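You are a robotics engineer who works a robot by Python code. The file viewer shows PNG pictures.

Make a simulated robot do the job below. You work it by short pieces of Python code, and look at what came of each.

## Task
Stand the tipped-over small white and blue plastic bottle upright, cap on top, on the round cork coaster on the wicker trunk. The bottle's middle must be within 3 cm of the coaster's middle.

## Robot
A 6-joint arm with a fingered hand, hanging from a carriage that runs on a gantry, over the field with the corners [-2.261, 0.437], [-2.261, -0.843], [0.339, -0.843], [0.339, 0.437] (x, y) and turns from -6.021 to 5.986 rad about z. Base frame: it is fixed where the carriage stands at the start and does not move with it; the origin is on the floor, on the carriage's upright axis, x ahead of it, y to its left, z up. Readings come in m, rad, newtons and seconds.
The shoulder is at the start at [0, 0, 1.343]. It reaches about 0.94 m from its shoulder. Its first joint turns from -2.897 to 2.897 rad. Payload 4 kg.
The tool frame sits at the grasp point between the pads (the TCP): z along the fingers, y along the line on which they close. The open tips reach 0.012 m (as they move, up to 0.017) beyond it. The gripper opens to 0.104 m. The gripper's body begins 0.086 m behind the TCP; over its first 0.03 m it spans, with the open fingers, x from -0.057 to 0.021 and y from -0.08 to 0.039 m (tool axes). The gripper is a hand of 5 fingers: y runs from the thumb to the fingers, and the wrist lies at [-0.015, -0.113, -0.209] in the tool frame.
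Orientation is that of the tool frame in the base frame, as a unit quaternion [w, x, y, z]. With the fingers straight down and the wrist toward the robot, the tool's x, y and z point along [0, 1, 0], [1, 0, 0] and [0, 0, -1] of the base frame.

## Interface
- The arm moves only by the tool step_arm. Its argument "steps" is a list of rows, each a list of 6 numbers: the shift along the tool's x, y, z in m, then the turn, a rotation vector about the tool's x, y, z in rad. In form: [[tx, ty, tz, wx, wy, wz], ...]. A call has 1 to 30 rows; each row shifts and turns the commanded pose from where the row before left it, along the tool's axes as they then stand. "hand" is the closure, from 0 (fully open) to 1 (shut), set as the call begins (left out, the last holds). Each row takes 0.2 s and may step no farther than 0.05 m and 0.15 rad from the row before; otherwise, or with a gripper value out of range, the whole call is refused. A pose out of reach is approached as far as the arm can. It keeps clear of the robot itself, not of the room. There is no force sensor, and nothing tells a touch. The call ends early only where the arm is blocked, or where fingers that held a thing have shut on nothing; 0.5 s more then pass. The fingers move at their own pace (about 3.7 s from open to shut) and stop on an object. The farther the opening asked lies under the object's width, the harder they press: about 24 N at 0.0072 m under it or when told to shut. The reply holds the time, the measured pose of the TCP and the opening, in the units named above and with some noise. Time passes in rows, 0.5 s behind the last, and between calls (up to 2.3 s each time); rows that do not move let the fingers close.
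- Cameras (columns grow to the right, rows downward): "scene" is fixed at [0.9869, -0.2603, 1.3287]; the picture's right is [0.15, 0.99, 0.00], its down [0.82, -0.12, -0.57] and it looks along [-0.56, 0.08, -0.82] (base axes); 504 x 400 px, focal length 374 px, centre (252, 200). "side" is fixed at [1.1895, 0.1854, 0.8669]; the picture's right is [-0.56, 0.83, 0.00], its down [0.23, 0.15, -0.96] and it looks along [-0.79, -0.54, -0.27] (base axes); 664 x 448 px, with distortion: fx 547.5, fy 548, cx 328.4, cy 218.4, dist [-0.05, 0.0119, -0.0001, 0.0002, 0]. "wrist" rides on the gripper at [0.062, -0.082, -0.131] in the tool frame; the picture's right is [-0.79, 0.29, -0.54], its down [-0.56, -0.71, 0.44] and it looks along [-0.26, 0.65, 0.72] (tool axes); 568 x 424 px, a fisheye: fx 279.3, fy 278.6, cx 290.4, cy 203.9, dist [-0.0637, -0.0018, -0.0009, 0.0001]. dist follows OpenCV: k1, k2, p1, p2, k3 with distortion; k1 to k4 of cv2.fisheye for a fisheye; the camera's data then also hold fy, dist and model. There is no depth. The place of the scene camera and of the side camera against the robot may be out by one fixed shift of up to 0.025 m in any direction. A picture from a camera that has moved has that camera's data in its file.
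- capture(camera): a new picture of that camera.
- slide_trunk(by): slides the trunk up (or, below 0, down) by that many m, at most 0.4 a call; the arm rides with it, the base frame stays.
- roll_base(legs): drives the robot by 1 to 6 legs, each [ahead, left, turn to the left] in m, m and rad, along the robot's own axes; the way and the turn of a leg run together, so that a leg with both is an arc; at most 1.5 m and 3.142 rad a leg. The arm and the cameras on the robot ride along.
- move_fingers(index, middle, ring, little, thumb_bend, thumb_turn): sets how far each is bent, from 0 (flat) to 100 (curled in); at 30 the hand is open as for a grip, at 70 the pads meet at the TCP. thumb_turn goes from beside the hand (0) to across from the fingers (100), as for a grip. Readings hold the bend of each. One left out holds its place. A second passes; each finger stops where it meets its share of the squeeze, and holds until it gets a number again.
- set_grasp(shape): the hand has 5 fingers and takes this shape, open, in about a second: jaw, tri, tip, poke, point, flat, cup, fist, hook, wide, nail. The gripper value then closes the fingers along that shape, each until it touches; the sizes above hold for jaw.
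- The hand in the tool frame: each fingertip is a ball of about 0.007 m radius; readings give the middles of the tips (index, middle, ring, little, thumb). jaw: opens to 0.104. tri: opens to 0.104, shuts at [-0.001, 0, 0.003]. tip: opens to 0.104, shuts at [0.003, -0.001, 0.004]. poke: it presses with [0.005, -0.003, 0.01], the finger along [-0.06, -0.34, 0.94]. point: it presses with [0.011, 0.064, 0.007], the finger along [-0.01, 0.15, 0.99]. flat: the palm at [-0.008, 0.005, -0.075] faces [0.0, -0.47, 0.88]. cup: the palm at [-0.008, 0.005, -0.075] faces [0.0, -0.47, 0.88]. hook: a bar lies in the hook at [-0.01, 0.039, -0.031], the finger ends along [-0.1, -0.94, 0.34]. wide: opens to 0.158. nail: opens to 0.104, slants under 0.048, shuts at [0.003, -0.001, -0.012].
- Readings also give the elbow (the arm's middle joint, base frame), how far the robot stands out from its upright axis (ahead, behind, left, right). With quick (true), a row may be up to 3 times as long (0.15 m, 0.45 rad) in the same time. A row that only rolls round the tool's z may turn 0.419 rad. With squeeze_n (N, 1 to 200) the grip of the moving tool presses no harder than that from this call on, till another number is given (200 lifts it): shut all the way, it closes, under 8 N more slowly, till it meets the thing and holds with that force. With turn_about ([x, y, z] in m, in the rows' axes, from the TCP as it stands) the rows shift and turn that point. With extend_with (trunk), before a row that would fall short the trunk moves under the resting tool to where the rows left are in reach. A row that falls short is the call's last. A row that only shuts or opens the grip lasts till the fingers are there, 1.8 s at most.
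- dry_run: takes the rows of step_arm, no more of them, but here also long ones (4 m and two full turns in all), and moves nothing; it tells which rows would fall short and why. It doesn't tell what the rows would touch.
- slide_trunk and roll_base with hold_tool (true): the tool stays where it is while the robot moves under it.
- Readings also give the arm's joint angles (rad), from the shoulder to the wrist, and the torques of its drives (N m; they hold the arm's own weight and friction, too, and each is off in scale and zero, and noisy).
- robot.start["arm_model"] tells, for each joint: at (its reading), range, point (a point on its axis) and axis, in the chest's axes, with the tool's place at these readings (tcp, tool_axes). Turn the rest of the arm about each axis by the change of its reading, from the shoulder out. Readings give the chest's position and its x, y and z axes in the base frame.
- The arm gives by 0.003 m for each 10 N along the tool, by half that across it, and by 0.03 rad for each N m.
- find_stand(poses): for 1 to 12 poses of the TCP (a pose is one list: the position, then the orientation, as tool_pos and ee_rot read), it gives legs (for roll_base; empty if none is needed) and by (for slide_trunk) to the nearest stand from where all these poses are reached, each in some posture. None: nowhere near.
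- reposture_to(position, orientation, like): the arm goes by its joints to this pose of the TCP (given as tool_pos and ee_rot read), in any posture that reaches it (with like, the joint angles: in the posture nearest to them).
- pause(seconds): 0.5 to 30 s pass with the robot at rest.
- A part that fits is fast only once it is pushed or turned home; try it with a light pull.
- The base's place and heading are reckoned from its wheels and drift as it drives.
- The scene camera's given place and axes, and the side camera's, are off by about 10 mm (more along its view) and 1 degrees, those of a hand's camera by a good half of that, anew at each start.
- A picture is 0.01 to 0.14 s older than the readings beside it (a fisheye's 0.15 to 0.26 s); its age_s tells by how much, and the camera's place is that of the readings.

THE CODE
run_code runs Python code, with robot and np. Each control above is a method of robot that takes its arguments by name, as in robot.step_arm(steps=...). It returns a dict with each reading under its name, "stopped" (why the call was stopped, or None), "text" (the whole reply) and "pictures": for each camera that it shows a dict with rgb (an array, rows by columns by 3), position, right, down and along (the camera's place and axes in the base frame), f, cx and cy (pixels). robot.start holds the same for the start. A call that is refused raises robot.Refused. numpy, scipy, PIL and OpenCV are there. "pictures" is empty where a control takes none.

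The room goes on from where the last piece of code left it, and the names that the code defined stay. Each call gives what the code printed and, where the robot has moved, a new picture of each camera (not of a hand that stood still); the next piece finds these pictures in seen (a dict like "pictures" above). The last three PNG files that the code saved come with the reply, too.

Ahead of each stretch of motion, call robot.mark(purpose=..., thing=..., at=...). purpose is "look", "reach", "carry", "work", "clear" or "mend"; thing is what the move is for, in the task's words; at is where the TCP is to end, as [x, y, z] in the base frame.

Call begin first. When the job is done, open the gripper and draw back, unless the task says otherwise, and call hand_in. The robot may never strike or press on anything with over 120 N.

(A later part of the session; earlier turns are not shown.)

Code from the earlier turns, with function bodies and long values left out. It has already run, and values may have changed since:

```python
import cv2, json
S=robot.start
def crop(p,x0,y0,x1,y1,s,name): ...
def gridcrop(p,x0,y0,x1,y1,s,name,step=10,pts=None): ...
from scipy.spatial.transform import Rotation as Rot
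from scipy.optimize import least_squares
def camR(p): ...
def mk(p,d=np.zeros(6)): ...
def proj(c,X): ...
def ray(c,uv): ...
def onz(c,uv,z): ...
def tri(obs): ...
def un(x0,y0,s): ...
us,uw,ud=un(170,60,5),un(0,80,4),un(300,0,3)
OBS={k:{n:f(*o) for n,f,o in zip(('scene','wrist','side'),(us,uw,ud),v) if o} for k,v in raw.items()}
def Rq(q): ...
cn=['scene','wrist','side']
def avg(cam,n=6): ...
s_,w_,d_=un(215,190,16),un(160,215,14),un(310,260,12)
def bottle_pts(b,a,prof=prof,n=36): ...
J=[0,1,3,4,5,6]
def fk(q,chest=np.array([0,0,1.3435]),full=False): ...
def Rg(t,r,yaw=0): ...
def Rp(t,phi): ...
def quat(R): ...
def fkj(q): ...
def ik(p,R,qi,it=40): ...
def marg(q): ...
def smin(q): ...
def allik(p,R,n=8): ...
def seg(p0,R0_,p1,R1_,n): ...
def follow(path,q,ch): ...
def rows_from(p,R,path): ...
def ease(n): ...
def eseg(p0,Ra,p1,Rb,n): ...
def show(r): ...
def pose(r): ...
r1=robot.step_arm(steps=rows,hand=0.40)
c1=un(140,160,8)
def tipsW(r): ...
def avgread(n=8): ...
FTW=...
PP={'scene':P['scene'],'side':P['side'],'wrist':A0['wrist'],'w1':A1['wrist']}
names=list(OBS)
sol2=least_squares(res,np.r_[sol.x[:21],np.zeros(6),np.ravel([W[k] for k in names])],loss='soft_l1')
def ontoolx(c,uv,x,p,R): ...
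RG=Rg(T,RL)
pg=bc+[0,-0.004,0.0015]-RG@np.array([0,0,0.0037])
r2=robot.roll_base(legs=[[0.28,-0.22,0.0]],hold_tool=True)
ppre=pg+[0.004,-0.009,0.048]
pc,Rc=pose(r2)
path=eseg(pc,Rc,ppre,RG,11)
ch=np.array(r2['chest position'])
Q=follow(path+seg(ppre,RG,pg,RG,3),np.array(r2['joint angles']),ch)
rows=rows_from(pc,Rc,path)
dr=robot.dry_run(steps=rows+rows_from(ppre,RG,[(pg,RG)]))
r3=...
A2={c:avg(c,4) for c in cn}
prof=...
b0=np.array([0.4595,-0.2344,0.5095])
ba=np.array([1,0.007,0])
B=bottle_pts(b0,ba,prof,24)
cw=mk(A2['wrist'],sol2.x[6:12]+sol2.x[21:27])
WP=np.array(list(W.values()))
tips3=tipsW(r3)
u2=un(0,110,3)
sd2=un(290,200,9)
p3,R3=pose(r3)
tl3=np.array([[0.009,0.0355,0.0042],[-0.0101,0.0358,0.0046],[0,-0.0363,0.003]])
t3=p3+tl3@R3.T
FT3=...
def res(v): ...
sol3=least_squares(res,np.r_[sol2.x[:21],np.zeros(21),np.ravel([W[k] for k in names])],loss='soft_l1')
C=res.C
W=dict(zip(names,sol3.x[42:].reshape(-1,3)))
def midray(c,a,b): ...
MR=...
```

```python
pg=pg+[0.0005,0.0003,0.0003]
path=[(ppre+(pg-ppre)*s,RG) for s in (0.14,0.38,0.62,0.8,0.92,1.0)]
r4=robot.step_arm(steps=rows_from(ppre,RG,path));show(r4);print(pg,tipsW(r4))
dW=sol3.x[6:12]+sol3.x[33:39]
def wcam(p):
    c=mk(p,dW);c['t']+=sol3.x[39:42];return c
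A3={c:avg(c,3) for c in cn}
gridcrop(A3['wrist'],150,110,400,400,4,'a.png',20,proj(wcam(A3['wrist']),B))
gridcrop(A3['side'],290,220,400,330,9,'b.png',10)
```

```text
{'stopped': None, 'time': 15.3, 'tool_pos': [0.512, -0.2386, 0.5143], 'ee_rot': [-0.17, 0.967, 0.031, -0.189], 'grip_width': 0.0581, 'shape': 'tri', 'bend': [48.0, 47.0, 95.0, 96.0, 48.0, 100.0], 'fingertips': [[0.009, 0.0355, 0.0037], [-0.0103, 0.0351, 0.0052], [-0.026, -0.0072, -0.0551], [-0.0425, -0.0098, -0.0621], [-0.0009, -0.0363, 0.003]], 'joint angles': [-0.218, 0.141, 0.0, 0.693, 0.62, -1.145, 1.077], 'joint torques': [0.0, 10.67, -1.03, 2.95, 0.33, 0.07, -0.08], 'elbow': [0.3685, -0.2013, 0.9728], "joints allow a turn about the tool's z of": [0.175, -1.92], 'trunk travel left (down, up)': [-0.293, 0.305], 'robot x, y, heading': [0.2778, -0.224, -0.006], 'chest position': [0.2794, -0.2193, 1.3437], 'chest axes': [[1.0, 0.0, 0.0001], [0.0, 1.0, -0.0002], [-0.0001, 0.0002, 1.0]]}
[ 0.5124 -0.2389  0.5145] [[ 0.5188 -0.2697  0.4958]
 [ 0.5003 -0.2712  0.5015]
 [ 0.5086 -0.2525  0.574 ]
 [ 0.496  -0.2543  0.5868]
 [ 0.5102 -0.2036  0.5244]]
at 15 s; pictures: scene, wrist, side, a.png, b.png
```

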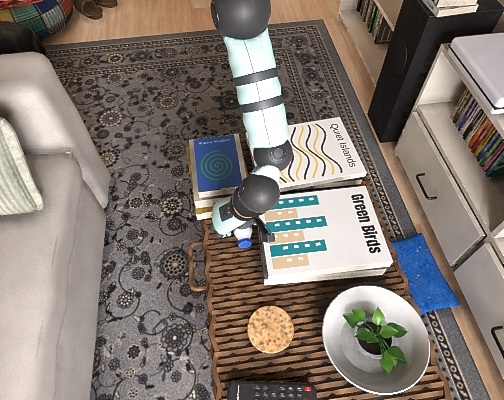

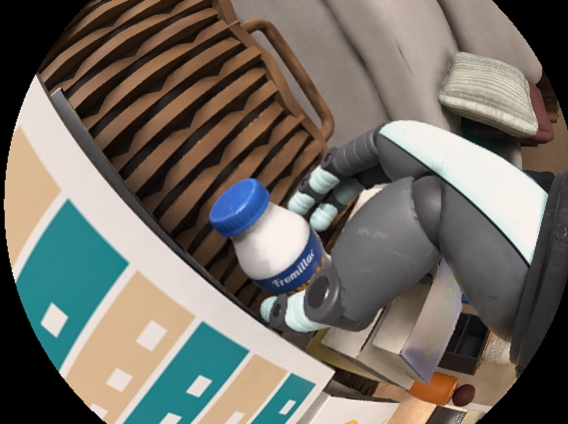

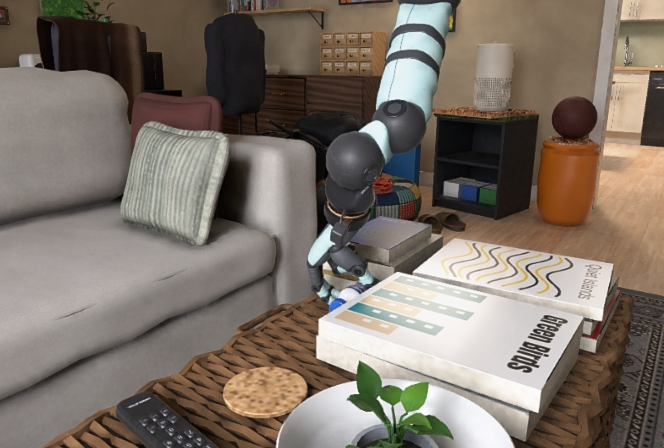

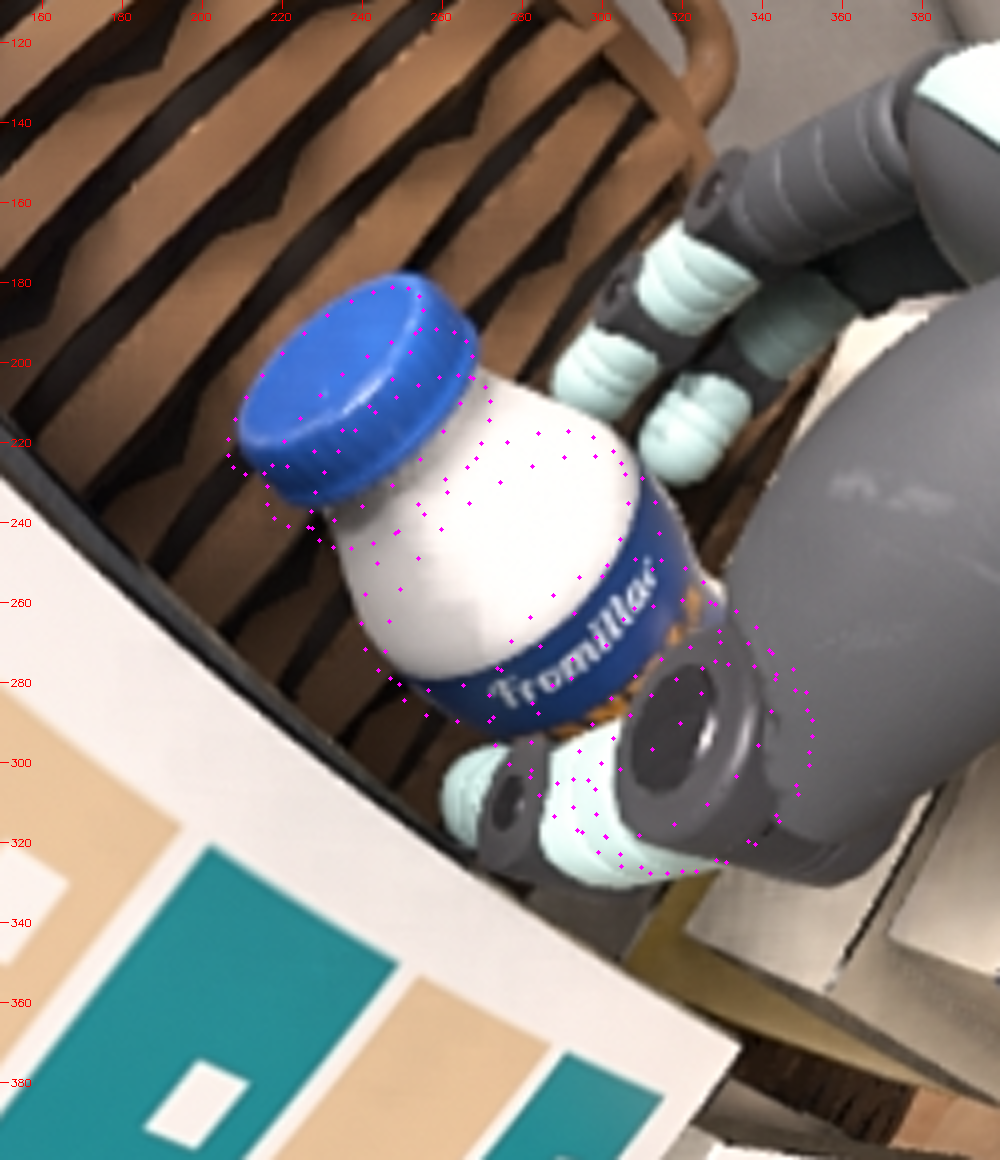

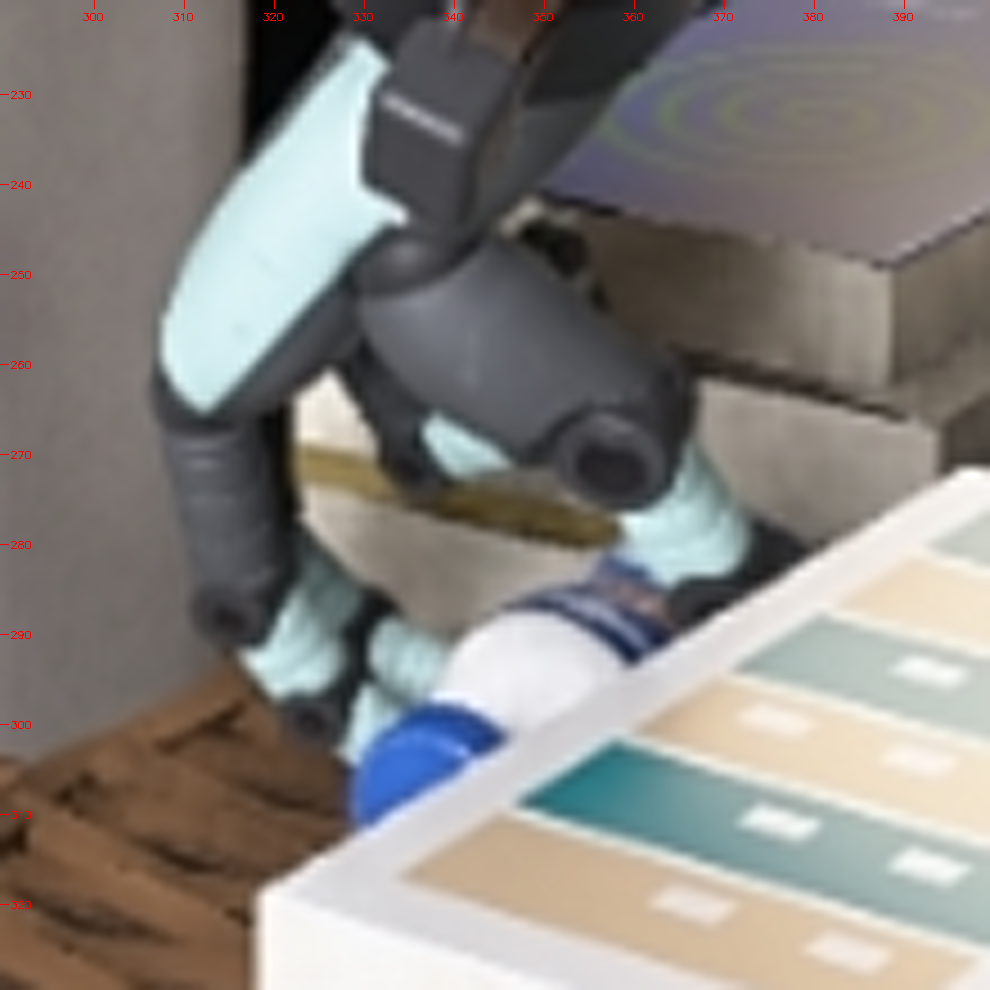

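```python
r5=robot.step_arm(steps=[[0]*6],hand=1.0,squeeze_n=12);show(r5)
A4={c:avg(c,2) for c in cn}
gridcrop(A4['wrist'],150,110,400,400,4,'a.png',20,proj(wcam(A4['wrist']),B))
gridcrop(A4['side'],290,220,400,330,9,'b.png',10)
```

```text
{'stopped': None, 'time': 17.2, 'tool_pos': [0.5123, -0.2386, 0.5145], 'ee_rot': [-0.171, 0.967, 0.032, -0.188], 'grip_width': 0.0352, 'shape': 'tri', 'bend': [57.0, 59.0, 99.0, 99.0, 57.0, 100.0], 'fingertips': [[0.0085, 0.0242, 0.0039], [-0.0102, 0.0222, 0.0032], [-0.0263, -0.0071, -0.0613], [-0.0417, -0.011, -0.0666], [-0.0009, -0.0275, 0.0026]], 'joint angles': [-0.218, 0.141, 0.0, 0.693, 0.616, -1.145, 1.079], 'joint torques': [0.72, 11.32, -1.03, 2.29, 0.53, -0.33, -0.13], 'elbow': [0.3685, -0.2013, 0.9728], "joints allow a turn about the tool's z of": [0.175, -1.92], 'trunk travel left (down, up)': [-0.293, 0.305], 'robot x, y, heading': [0.2778, -0.224, -0.006], 'chest position': [0.2794, -0.219, 1.3436], 'chest axes': [[1.0, 0.0, 0.0], [0.0, 1.0, 0.0], [0.0, 0.0, 1.0]]}
at 17 s; pictures: scene, wrist, side, a.png, b.png
```

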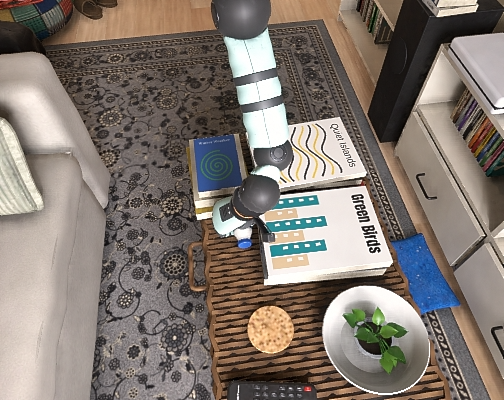

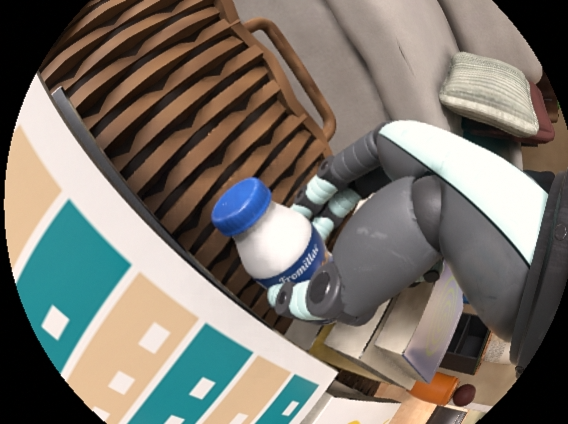

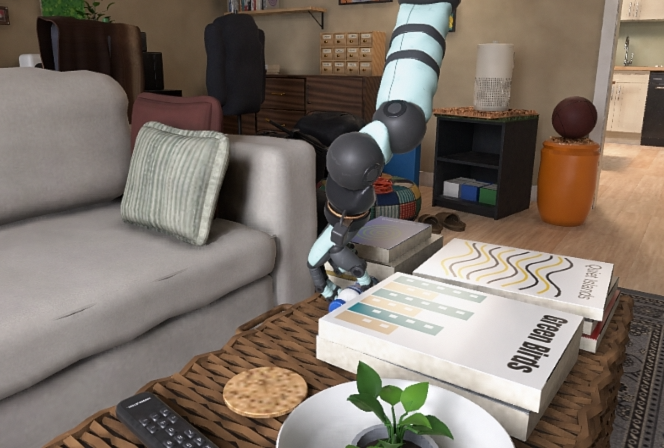

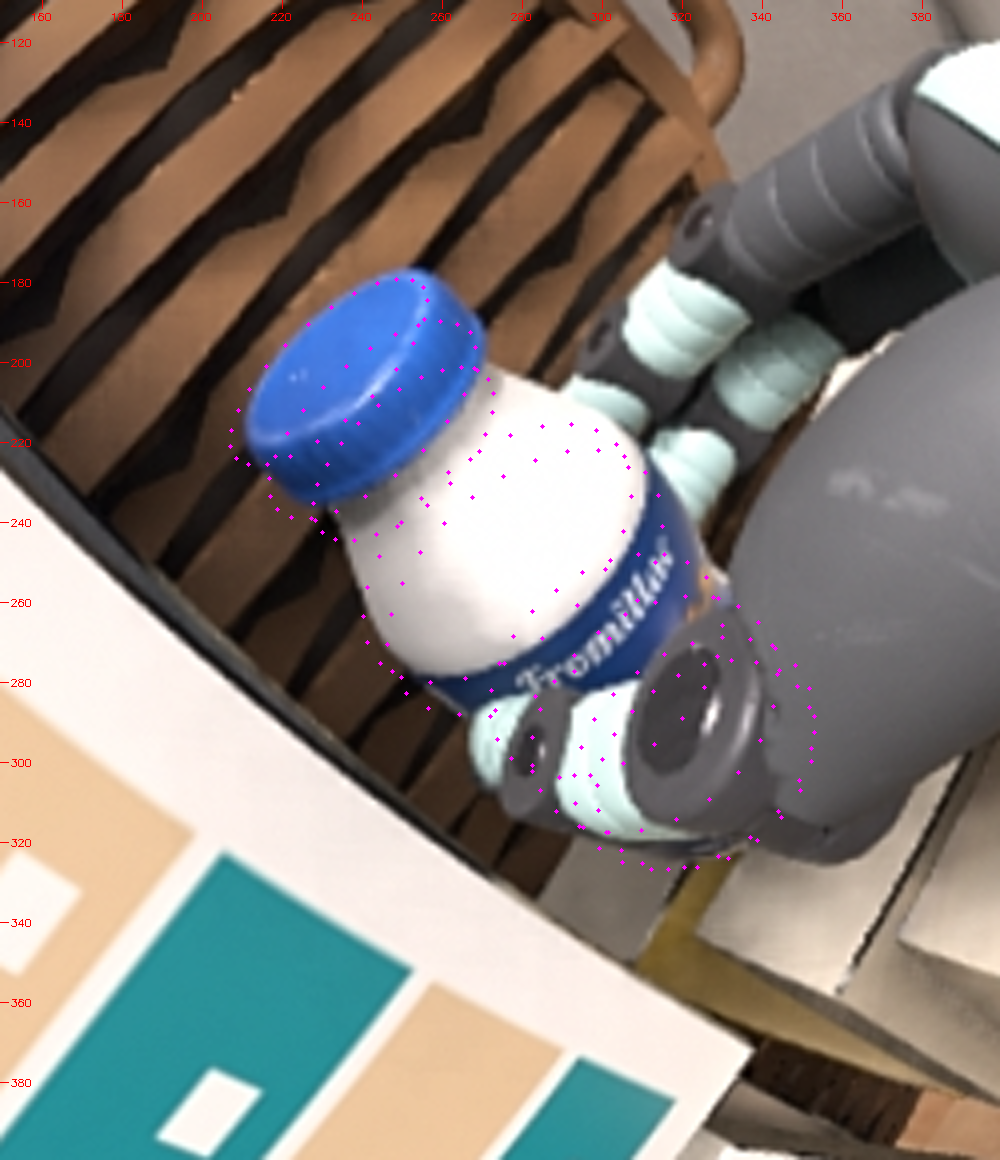

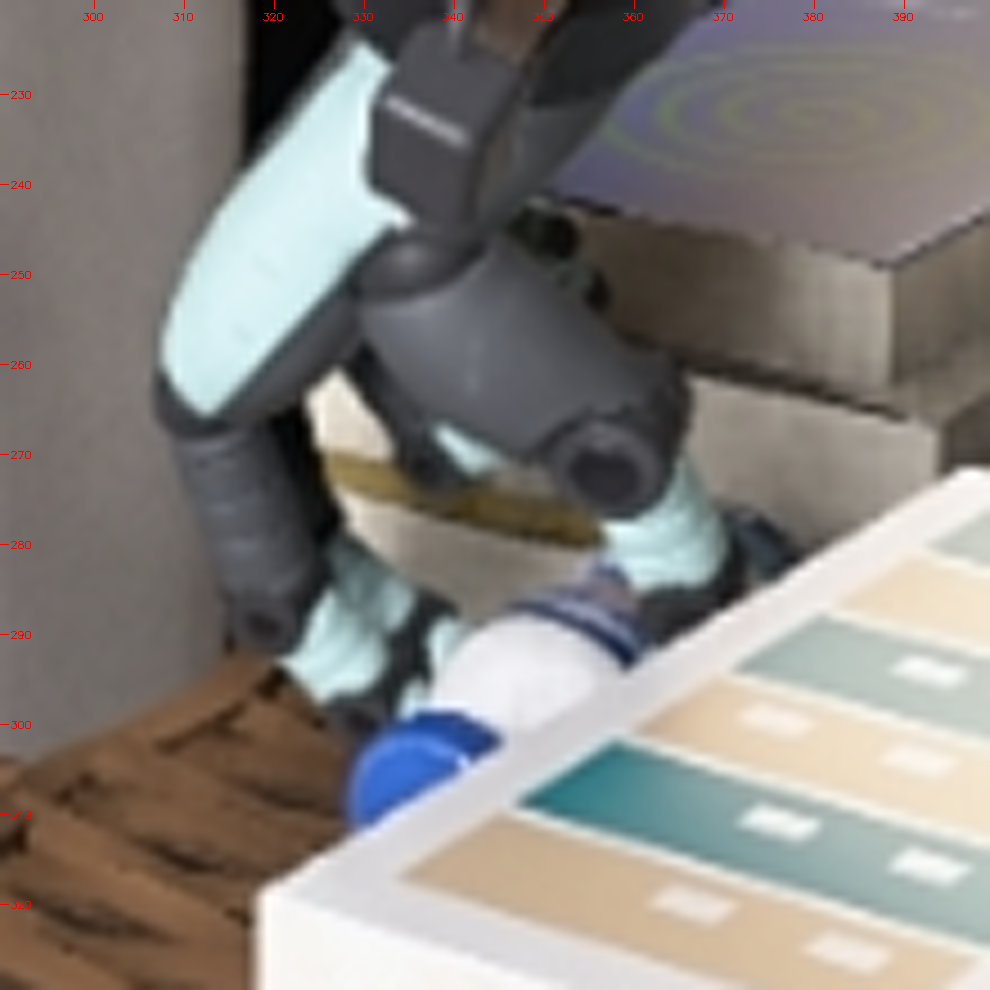

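```python
p5,R5=pose(r5)
# hand camera in tool frame (mean of the readings so far)
def cam_in_tool(p,r,d):
    c=mk(p,d);pt,Rt=pose(r);c['t']=Rt.T@(c['t']-pt);c['R']=Rt.T@c['R'];return c
cs=[cam_in_tool(r['pictures']['wrist'],r,sol3.x[6:12]) for r in (S,r1,r3,r4,r5) if 'wrist' in r['pictures']]
print(len(cs),[c['t'] for c in cs])
CT=dict(cs[0]);CT['t']=np.mean([c['t'] for c in cs],0);CT['R']=Rot.from_matrix([c['R'] for c in cs]).mean().as_matrix()
def sph(c,x,r,n=20):
    d=x-c['t'];d/=np.linalg.norm(d);u=np.cross(d,[0.3,0.2,1]);u/=np.linalg.norm(u);v=np.cross(d,u);th=np.linspace(0,2*np.pi,n,endpoint=False)
    return x+r*(np.outer(np.cos(th),u)+np.outer(np.sin(th),v))
for A,r,nm in((A3,r4,'a.png'),(A4,r5,'b.png')):
    ft=np.array(r['fingertips'])[[0,1,4]]
    gridcrop(A['wrist'],200,165,345,325,7,nm,10,proj(CT,np.vstack([sph(CT,x,0.007) for x in ft])))
gridcrop(A4['side'],310,260,390,320,12,'c.png',10,proj(C['side'],np.vstack([sph(C['side'],x+sol3.x[39:42],0.007) for x in tipsW(r5)[[0,1,4]]])))
```

```text
1 [array([ 0.0608, -0.0858, -0.128 ])]
at 17 s; pictures: a.png, b.png, c.png
```

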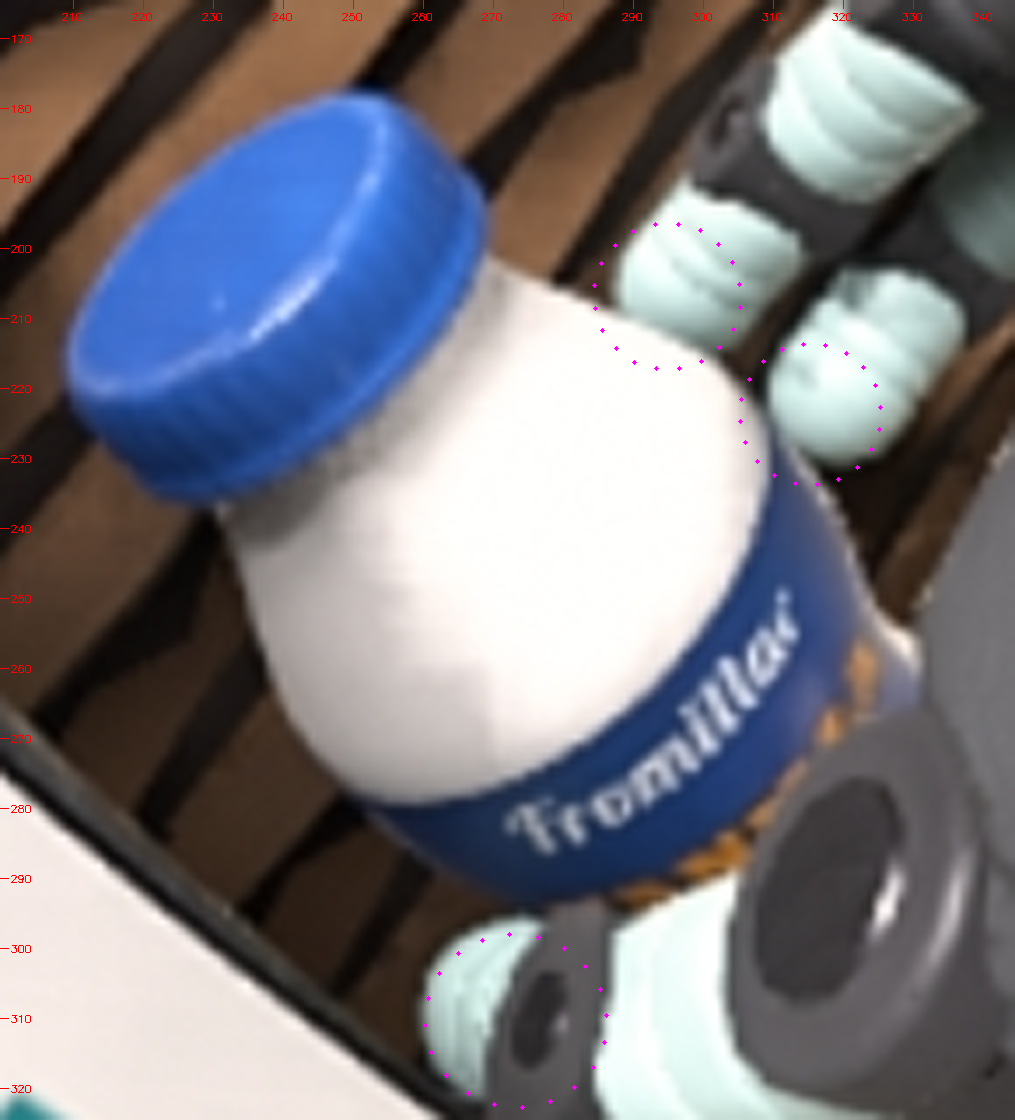

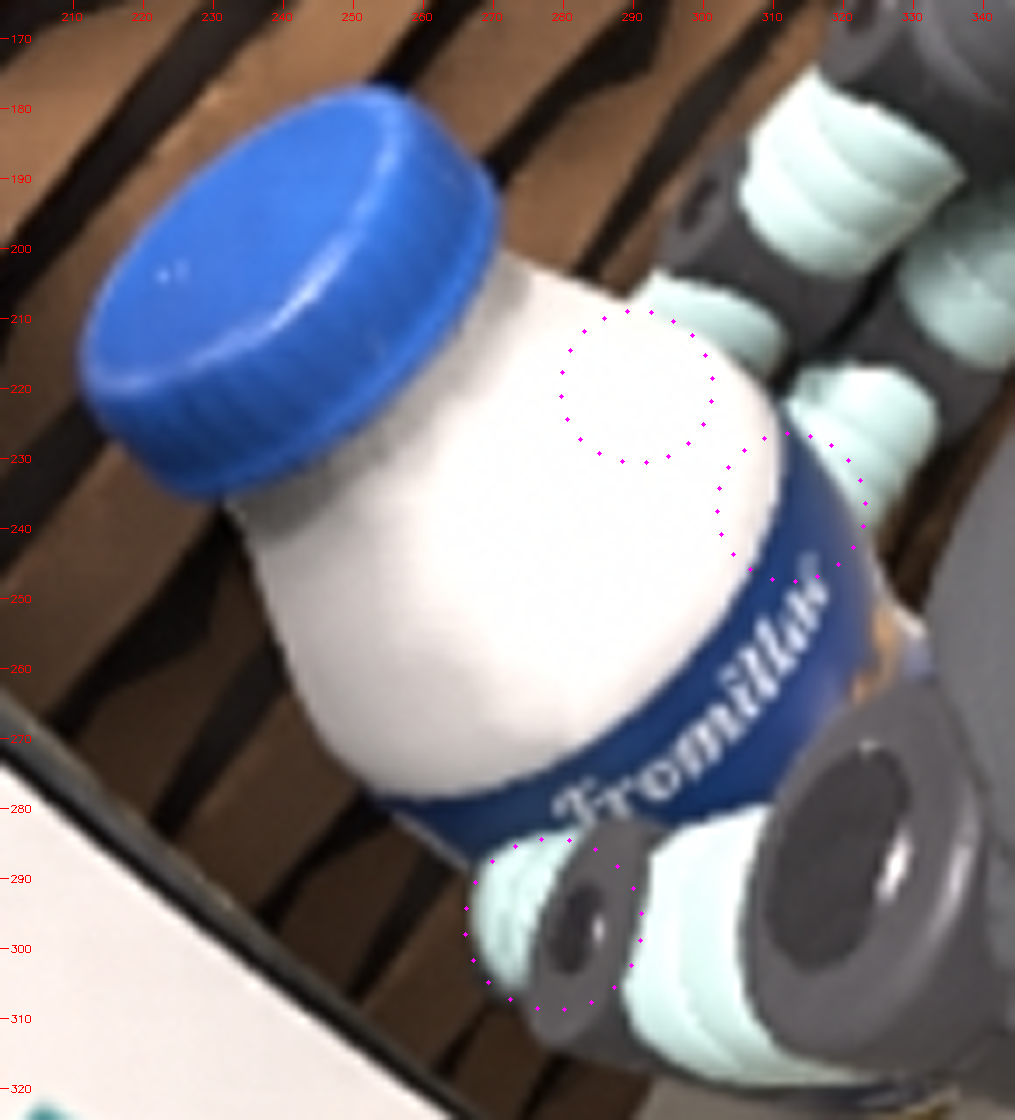

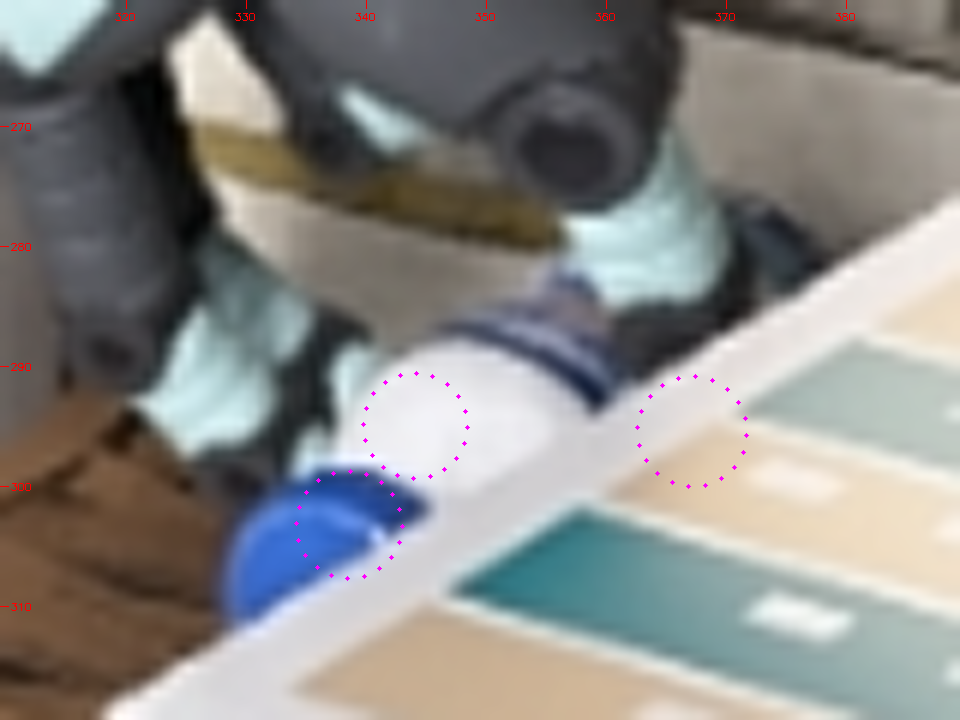

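```python
h7=un(200,165,7)
E={'w1':(c1,{'lab':[(400,472),(480,465),(560,464),(319,487),(640,472)],'cb':[(360,280),(470,265),(590,272)],'ct':[(400,200),(470,190),(550,197)]}),
'w2':(u2,{'lab':[(640,493),(680,485),(715,462),(745,430),(763,392),(765,355)],'ct':[(527,338),(545,300),(585,265),(622,251)],'cb':[(570,387),(610,367),(642,332),(661,290)]}),
'w3':(h7,{'lab':[(355,798),(420,804),(500,790),(570,760),(640,708),(700,640),(745,565),(768,490),(768,430)],'ct':[(68,350),(100,272),(160,195),(240,130),(310,98),(355,91)],'cb':[(190,503),(260,484),(340,432),(410,358),(460,285),(487,215)]})}
E4={'lab':[(372,792),(440,797),(510,785),(580,752),(650,697),(710,630),(755,555),(779,480),(780,410)],'ct':[(82,350),(110,275),(170,195),(250,128),(320,93),(370,85)],'cb':[(200,496),(270,478),(350,425),(420,355),(470,285),(497,215)]}
def toW(p,R):
    c=dict(CT);c['t']=p+R@CT['t']+sol3.x[39:42];c['R']=R@CT['R'];return c
C['w3']=toW(*pose(r4))
def cdist(c,b,a,s,r,uvs):
    q=proj(c,bottle_pts(b,a,[(s,r)],120));q2=np.roll(q,-1,0);d=q2-q;out=[]
    for uv in uvs:
        t=np.clip(((uv-q)*d).sum(1)/(d*d).sum(1),0,1);e=uv-q-d*t[:,None];i=np.argmin((e*e).sum(1))
        out.append(np.sign(d[i,0]*e[i,1]-d[i,1]*e[i,0])*np.linalg.norm(e[i]))
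    return out
def f(v):
    b=v[:3];a=[1,v[3],v[4]];G={'lab':(0.067,v[5]),'cb':(v[6],v[7]),'ct':(v[8],v[9])};r=[]
    for i,(n,(u,ee)) in enumerate(E.items()):
        c=dict(C[n]);c['R']=c['R']@Rot.from_rotvec(v[10+3*i:13+3*i]).as_matrix()
        for k,l in ee.items(): r+=cdist(c,b,a,*G[k],[u(*p) for p in l])
    return np.r_[np.array(r)/0.5,v[10:]/np.repeat([.002,.002,.005],3),v[4]/0.01]
sb=least_squares(f,np.r_[b0,0,0,0.023,0.095,0.017,0.104,0.016,np.zeros(9)],x_scale=0.01);print(sb.x,np.sqrt(np.mean(sb.fun**2)))
v=sb.x;G={'lab':(0.067,v[5]),'cb':(v[6],v[7]),'ct':(v[8],v[9])}
def inhand(ee,u,x0=None):
    def g(w):
        return np.concatenate([cdist(CT,w[:3],[1,w[3],w[4]],*G[k],[u(*p) for p in l]) for k,l in ee.items()])
    s=least_squares(g,[-0.047,-0.002,0.025,0,-0.4],x_scale=0.01);a=np.array([1,s.x[3],s.x[4]]);a/=np.linalg.norm(a)
    return s.x[:3],a,np.sqrt(np.mean(s.fun**2))
for ee,r in((E['w3'][1],r4),(E4,r5)):
    b,a,e=inhand(ee,h7);print('base',b,'axis',a,np.degrees(np.arcsin(a[1:])),e)
    for x in np.array(r['fingertips'])[[0,1,4]]:
        s=(x-b)@a;print('  s',round(s,4),x-b-s*a)
```

```text
[ 0.4583 -0.2349  0.5088  0.0037  0.0066  0.0236  0.0964  0.0168  0.106   0.0148 -0.0016  0.0002 -0.0004  0.0016  0.0008  0.0002 -0.0055 -0.0046
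  0.0003] 0.8677718890615636
base [-0.0482 -0.0009  0.0249] axis [ 0.9289 -0.0098 -0.3702] [ -0.5589 -21.7278] 0.34039251697686707
  s 0.0606 [0.0009 0.037  0.0013]
  s 0.0421 [-0.0012  0.0364 -0.0041]
  s 0.0524 [-0.0013 -0.0349 -0.0025]
base [-0.0492  0.0002  0.024 ] axis [ 0.9326 -0.0093 -0.3608] [ -0.5328 -21.1472] 0.36513967296444355
  s 0.0608 [0.001  0.0246 0.0019]
  s 0.0437 [-0.0017  0.0224 -0.005 ]
  s 0.053 [-0.0011 -0.0272 -0.0022]
at 17 s; pictures: none, as the robot has not moved
```

```python
robot.mark(purpose='carry',thing='small white and blue plastic bottle',at=[0.762,-0.205,0.545])
dl=np.array([0.022,-0.018,0.06]);pl=pg+dl
path=[(pg+dl*s,RG) for s in (0.08,0.24,0.48,0.76,1.0)]
r6=robot.step_arm(steps=rows_from(pg,RG,path));show(r6);print(pl)
A5={c:avg(c,2) for c in cn}
bh,ah,_=inhand(E4,h7)
gridcrop(A5['wrist'],200,165,345,325,7,'a.png',10,proj(CT,bottle_pts(bh,ah,list(G.values()))))
gridcrop(A5['side'],280,190,390,300,9,'b.png',10)
```

```text
{'stopped': None, 'time': 18.7, 'tool_pos': [0.5337, -0.2556, 0.574], 'ee_rot': [-0.171, 0.967, 0.033, -0.187], 'grip_width': 0.0342, 'shape': 'tri', 'bend': [56.0, 59.0, 100.0, 100.0, 56.0, 100.0], 'fingertips': [[0.0082, 0.0245, 0.004], [-0.0098, 0.0203, 0.0047], [-0.0275, -0.0049, -0.065], [-0.043, -0.0061, -0.0694], [-0.0004, -0.0268, 0.003]], 'joint angles': [-0.22, 0.124, 0.0, 0.927, 1.049, -1.293, 0.62], 'joint torques': [0.39, 12.33, -1.0, 3.51, 0.46, 0.12, -0.09], 'elbow': [0.3638, -0.2008, 0.9724], "joints allow a turn about the tool's z of": [0.524, -2.094], 'trunk travel left (down, up)': [-0.293, 0.305], 'robot x, y, heading': [0.2778, -0.224, -0.006], 'chest position': [0.2792, -0.219, 1.3436], 'chest axes': [[1.0, 0.0, -0.0001], [0.0, 1.0, 0.0], [0.0001, 0.0, 1.0]]}
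[ 0.5344 -0.2569  0.5745]
at 19 s; pictures: scene, wrist, side, a.png, b.png
```

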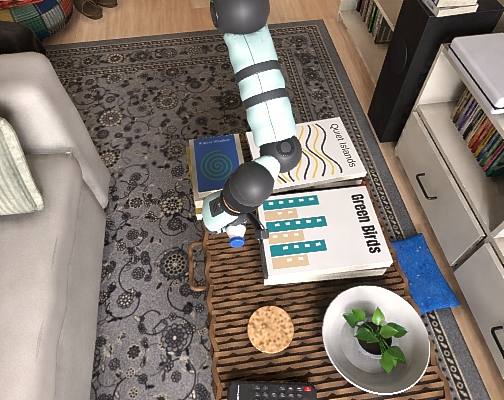

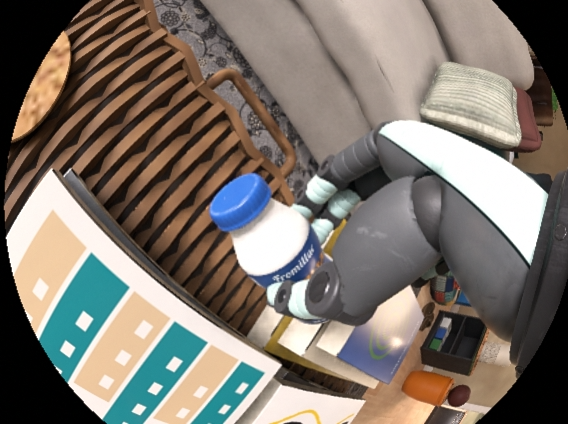

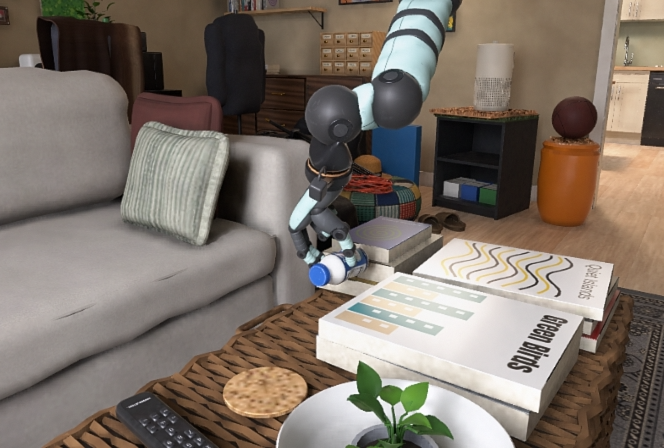

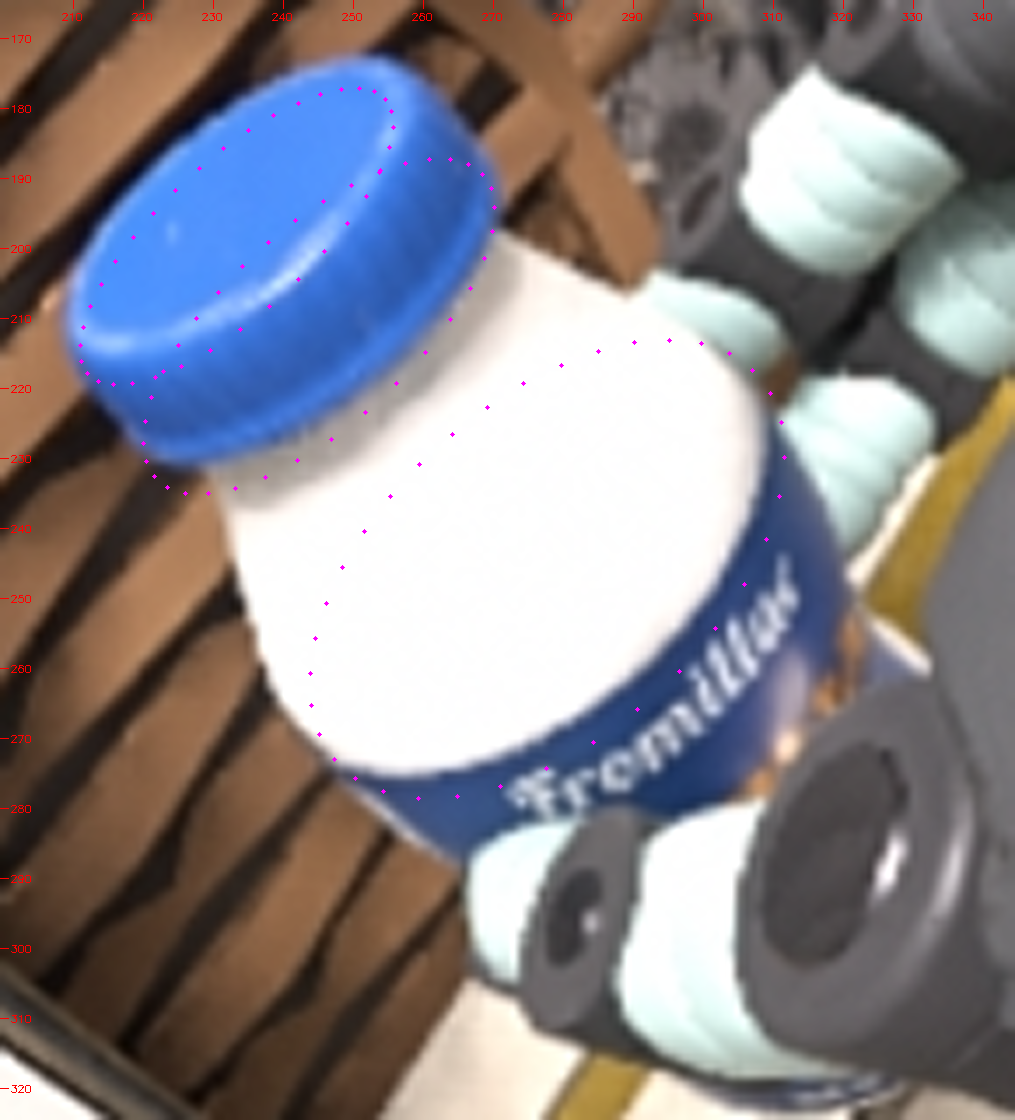

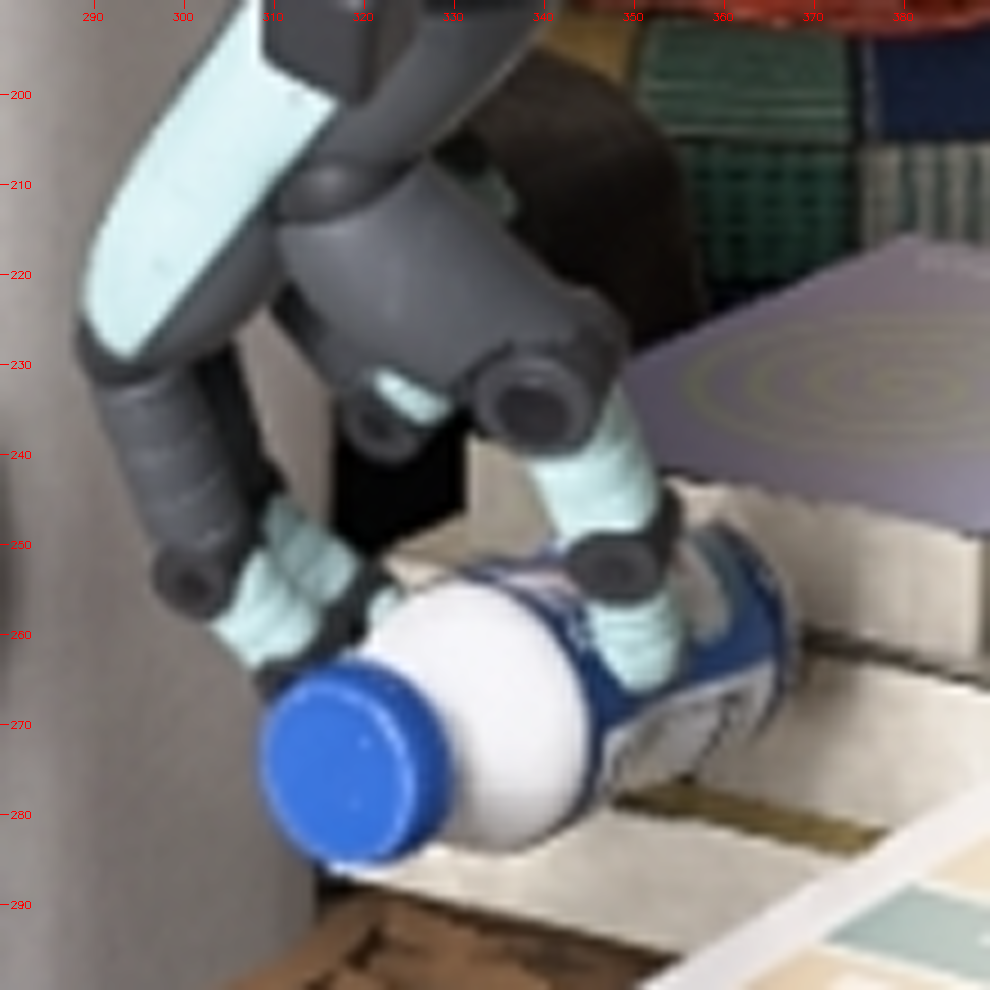

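```python
G['base']=(0.005,0.0238)
def toT(c,p,R):
    c=dict(c);c['t']=R.T@(c['t']-p-sol3.x[39:42]);c['R']=R.T@c['R'];return c
def inhand2(views):
    def g(w):
        r=[]
        for i,(c,u,ee) in enumerate(views):
            off=np.zeros(2) if i==0 else w[3+2*i:5+2*i]*100
            for k,l in ee.items(): r+=cdist(c,w[:3],[1,w[3],w[4]],*G[k],[u(*p)+off for p in l])
        return np.r_[np.array(r)/0.4,w[5:]*100/1.0]
    s=least_squares(g,[-0.047,-0.002,0.025,0,-0.4]+[0,0]*(len(views)-1),x_scale=0.01);a=np.array([1,s.x[3],s.x[4]]);a/=np.linalg.norm(a)
    print('base',s.x[:3],'axis deg',np.degrees(np.arcsin(a[1:])),'off',s.x[5:]*100,np.sqrt(np.mean(s.fun**2)))
    return s.x[:3],a
E5={'lab':[(340,762),(400,774),(480,764),(560,728),(630,680),(695,610),(742,535),(762,470),(765,420)],'ct':[(66,315),(90,250),(150,175),(230,108),(305,67),(365,54)],'cb':[(185,466),(255,451),(340,402),(415,332),(470,262),(498,195)]}
S5={'lab':[(470,583),(530,605),(570,660),(589,730),(580,800)],'ct':[(260,760),(280,700),(285,830),(345,868),(411,780),(370,695)],'cb':[(410,680),(445,730),(452,780),(435,830)],'base':[(730,525),(770,560),(797,620),(790,690)]}
inhand2([(CT,h7,E5)])
bh,ah=inhand2([(CT,h7,E5),(toT(C['side'],*pose(r6)),un(280,190,9),S5)])
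def upright(Rn,a):
    w=Rn@a;ax=np.cross(w,[0,0,1]);return cv2.Rodrigues(ax/np.linalg.norm(ax)*np.arccos(w[2]))[0]@Rn
cc=W['coaster'].copy()
ch=np.array(r6['chest position'])
for phi in (35,40,45):
  for h in (0.12,0.14):
    RP=upright(Rp(22,phi),ah);pP=cc-RP@bh
    path=eseg(pl,RG,pP+[0,0,h],RP,15)
    Q=follow(path+[(pP+[0,0,h-0.022],RP)],np.array(r6['joint angles']),ch)
    if Q is None: print(phi,h,'fail');continue
    print(phi,h,pP,min(marg(q) for q in Q),min(smin(q) for q in Q),Q[-1][J]);print(fkj(Q[-1])[2][3:]+ch-[0,0,h-0.022])
    if phi==40 and h==0.12: print(np.c_[Q[:,J],[smin(q) for q in Q]].round(2),np.linalg.norm(np.array(rows_from(pl,RG,path))[:,3:],axis=1))
```

```text
base [-0.0452  0.0007  0.028 ] axis deg [ -0.2476 -24.4605] off [] 1.012272330711981
base [-0.045  -0.0005  0.0285] axis deg [  0.4579 -24.8084] off [-0.8441 -0.1389] 1.0717585665994473
35 0.12 [ 0.7559 -0.2092  0.5433] 0.4328464407842001 0.05896729797987738 [0.0154 0.0231 0.77   0.0715 0.4394 1.346 ]
[[ 0.4744 -0.222   0.6714]
 [ 0.5298 -0.2284  0.6167]
 [ 0.5957 -0.2339  0.5935]]
35 0.14 [ 0.7559 -0.2092  0.5433] 0.42746541992312426 0.06423291327784222 [ 0.0167 -0.0429  0.9382  0.0672  0.3375  1.3374]
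[[ 0.4691 -0.2221  0.6654]
 [ 0.5298 -0.2284  0.6167]
 [ 0.5957 -0.2339  0.5935]]
40 0.12 [ 0.7563 -0.2097  0.5433] 0.4352793885258899 0.05328063170540838 [ 0.1717  0.0423  0.7418 -0.1826  0.4389  1.1563]
[[ 0.4768 -0.2532  0.671 ]
 [ 0.5327 -0.2486  0.6166]
 [ 0.5988 -0.2483  0.5934]]
[[-0.22  0.09  0.99  1.03 -1.28  0.63  0.07]
 [-0.21  0.03  1.11  0.96 -1.25  0.68  0.07]
 [-0.2  -0.03  1.24  0.84 -1.2   0.78  0.08]
 [-0.17 -0.09  1.33  0.7  -1.13  0.89  0.08]
 [-0.14 -0.14  1.39  0.56 -1.04  0.98  0.09]
 [-0.11 -0.17  1.43  0.44 -0.94  1.06  0.09]
 [-0.07 -0.19  1.45  0.34 -0.82  1.12  0.09]
 [-0.04 -0.21  1.44  0.25 -0.69  1.16  0.09]
 [-0.   -0.21  1.42  0.17 -0.55  1.19  0.08]
 [ 0.03 -0.21  1.37  0.1  -0.4   1.21  0.08]
 [ 0.07 -0.19  1.31  0.03 -0.24  1.22  0.08]
 [ 0.1  -0.16  1.22 -0.03 -0.08  1.22  0.08]
 [ 0.13 -0.12  1.11 -0.09  0.1   1.21  0.07]
 [ 0.16 -0.06  1.   -0.14  0.25  1.19  0.07]
 [ 0.17 -0.03  0.93 -0.17  0.32  1.18  0.06]
 [ 0.17  0.04  0.74 -0.18  0.44  1.16  0.05]] [0.0467 0.0933 0.1167 0.1167 0.1167 0.1167 0.1167 0.1167 0.1167 0.1167 0.1167 0.1167 0.1167 0.0933 0.0467]
40 0.14 [ 0.7563 -0.2097  0.5433] 0.4298995006197057 0.06408092492068865 [ 0.1683 -0.0273  0.9183 -0.1715  0.334   1.179 ]
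[[ 0.4714 -0.2516  0.6651]
 [ 0.5327 -0.2485  0.6167]
 [ 0.5988 -0.2483  0.5935]]
45 0.12 [ 0.7567 -0.2101  0.5433] 0.4376878580069232 0.04134365771057417 [ 0.3091  0.0936  0.6542 -0.4151  0.4257  0.9743]
[[ 0.4815 -0.2835  0.6691]
 [ 0.5374 -0.2683  0.6166]
 [ 0.6032 -0.2623  0.5934]]
45 0.14 [ 0.7567 -0.2101  0.5433] 0.4323088179238461 0.059466379840325094 [ 0.3019  0.0108  0.861  -0.3892  0.3134  1.0312]
[[ 0.4757 -0.2801  0.6632]
 [ 0.5374 -0.2683  0.6167]
 [ 0.6032 -0.2623  0.5935]]
at 19 s; pictures: none, as the robot has not moved
```

```python
h=0.13
RP=upright(Rp(22,40),ah);pP=cc-RP@bh
path=eseg(pl,RG,pP+[0,0,h],RP,15);rows=rows_from(pl,RG,path)
dr=robot.dry_run(steps=rows+rows_from(pP+[0,0,h],RP,[(pP+[0,0,h-0.03],RP)]));print(dr['text'])
if 'every row is in reach' in dr['text']:
    robot.mark(purpose='carry',thing='small white and blue plastic bottle',at=[float(v) for v in pP])
    r7=robot.step_arm(steps=rows);show(r7);print(pP+[0,0,h],np.array(quat(RP)))
    if r7['stopped'] is None and np.linalg.norm(pose(r7)[0]-pP-[0,0,h])<0.005 and r7['grip_width']>0.03:
        r8=robot.slide_trunk(by=-(h-0.025));show(r8)
        A6={c:avg(c,3) for c in cn}
        gridcrop(A6['wrist'],200,165,345,325,7,'a.png',10,proj(CT,bottle_pts(bh,ah,list(G.values()))))
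        gridcrop(A6['side'],210,260,340,425,7,'b.png',10)
        gridcrop(A6['scene'],230,290,310,380,11,'c.png',10)
```

```text
every row is in reach
fingertips at the last pose, as now bent (base frame): [[0.778, -0.224, 0.648], [0.77, -0.226, 0.632], [0.699, -0.251, 0.645], [0.69, -0.256, 0.633], [0.741, -0.187, 0.641]]
{'stopped': None, 'time': 22.2, 'tool_pos': [0.7557, -0.2096, 0.6725], 'ee_rot': [-0.182, 0.792, 0.29, 0.505], 'grip_width': 0.0345, 'shape': 'tri', 'bend': [57.0, 59.0, 100.0, 100.0, 56.0, 100.0], 'fingertips': [[0.0074, 0.0238, 0.0044], [-0.01, 0.021, 0.0032], [-0.0275, -0.0049, -0.065], [-0.043, -0.0061, -0.0694], [-0.0015, -0.0264, 0.0026]], 'joint angles': [0.159, -0.063, 0.0, 1.009, -0.157, 0.276, 1.196], 'joint torques': [0.46, 9.64, -1.04, 5.46, -0.1, 1.96, -0.17], 'elbow': [0.2943, -0.2199, 0.9646], "joints allow a turn about the tool's z of": [1.745, -0.349], 'trunk travel left (down, up)': [-0.293, 0.305], 'robot x, y, heading': [0.2778, -0.224, -0.006], 'chest position': [0.2792, -0.219, 1.3436], 'chest axes': [[1.0, 0.0, -0.0002], [0.0, 1.0, 0.0], [0.0002, 0.0, 1.0]]}
[ 0.7563 -0.2097  0.6733] [-0.1811  0.7909  0.2902  0.5073]
{'stopped': None, 'time': 24.0, 'tool_pos': [0.7558, -0.2095, 0.5681], 'ee_rot': [-0.181, 0.793, 0.289, 0.506], 'grip_width': 0.0348, 'shape': 'tri', 'bend': [57.0, 59.0, 100.0, 100.0, 56.0, 100.0], 'fingertips': [[0.0074, 0.0238, 0.0044], [-0.01, 0.021, 0.0032], [-0.0275, -0.0049, -0.065], [-0.043, -0.0061, -0.0694], [0.0003, -0.0275, 0.0032]], 'joint angles': [0.161, -0.061, 0.0, 1.009, -0.159, 0.274, 1.194], 'joint torques': [0.51, 9.4, -0.87, 5.16, -0.21, 1.93, -0.19], 'elbow': [0.293, -0.2203, 0.8609], 'trunk travel left (down, up)': [-0.188, 0.41], 'robot x, y, heading': [0.2779, -0.224, -0.006], 'chest position':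 [0.2802, -0.219, 1.2379], 'chest axes': [[1.0, 0.0, 0.0001], [0.0, 1.0, 0.0], [-0.0001, 0.0, 1.0]]}
at 24 s; pictures: scene, wrist, side, a.png, b.png, c.png
```

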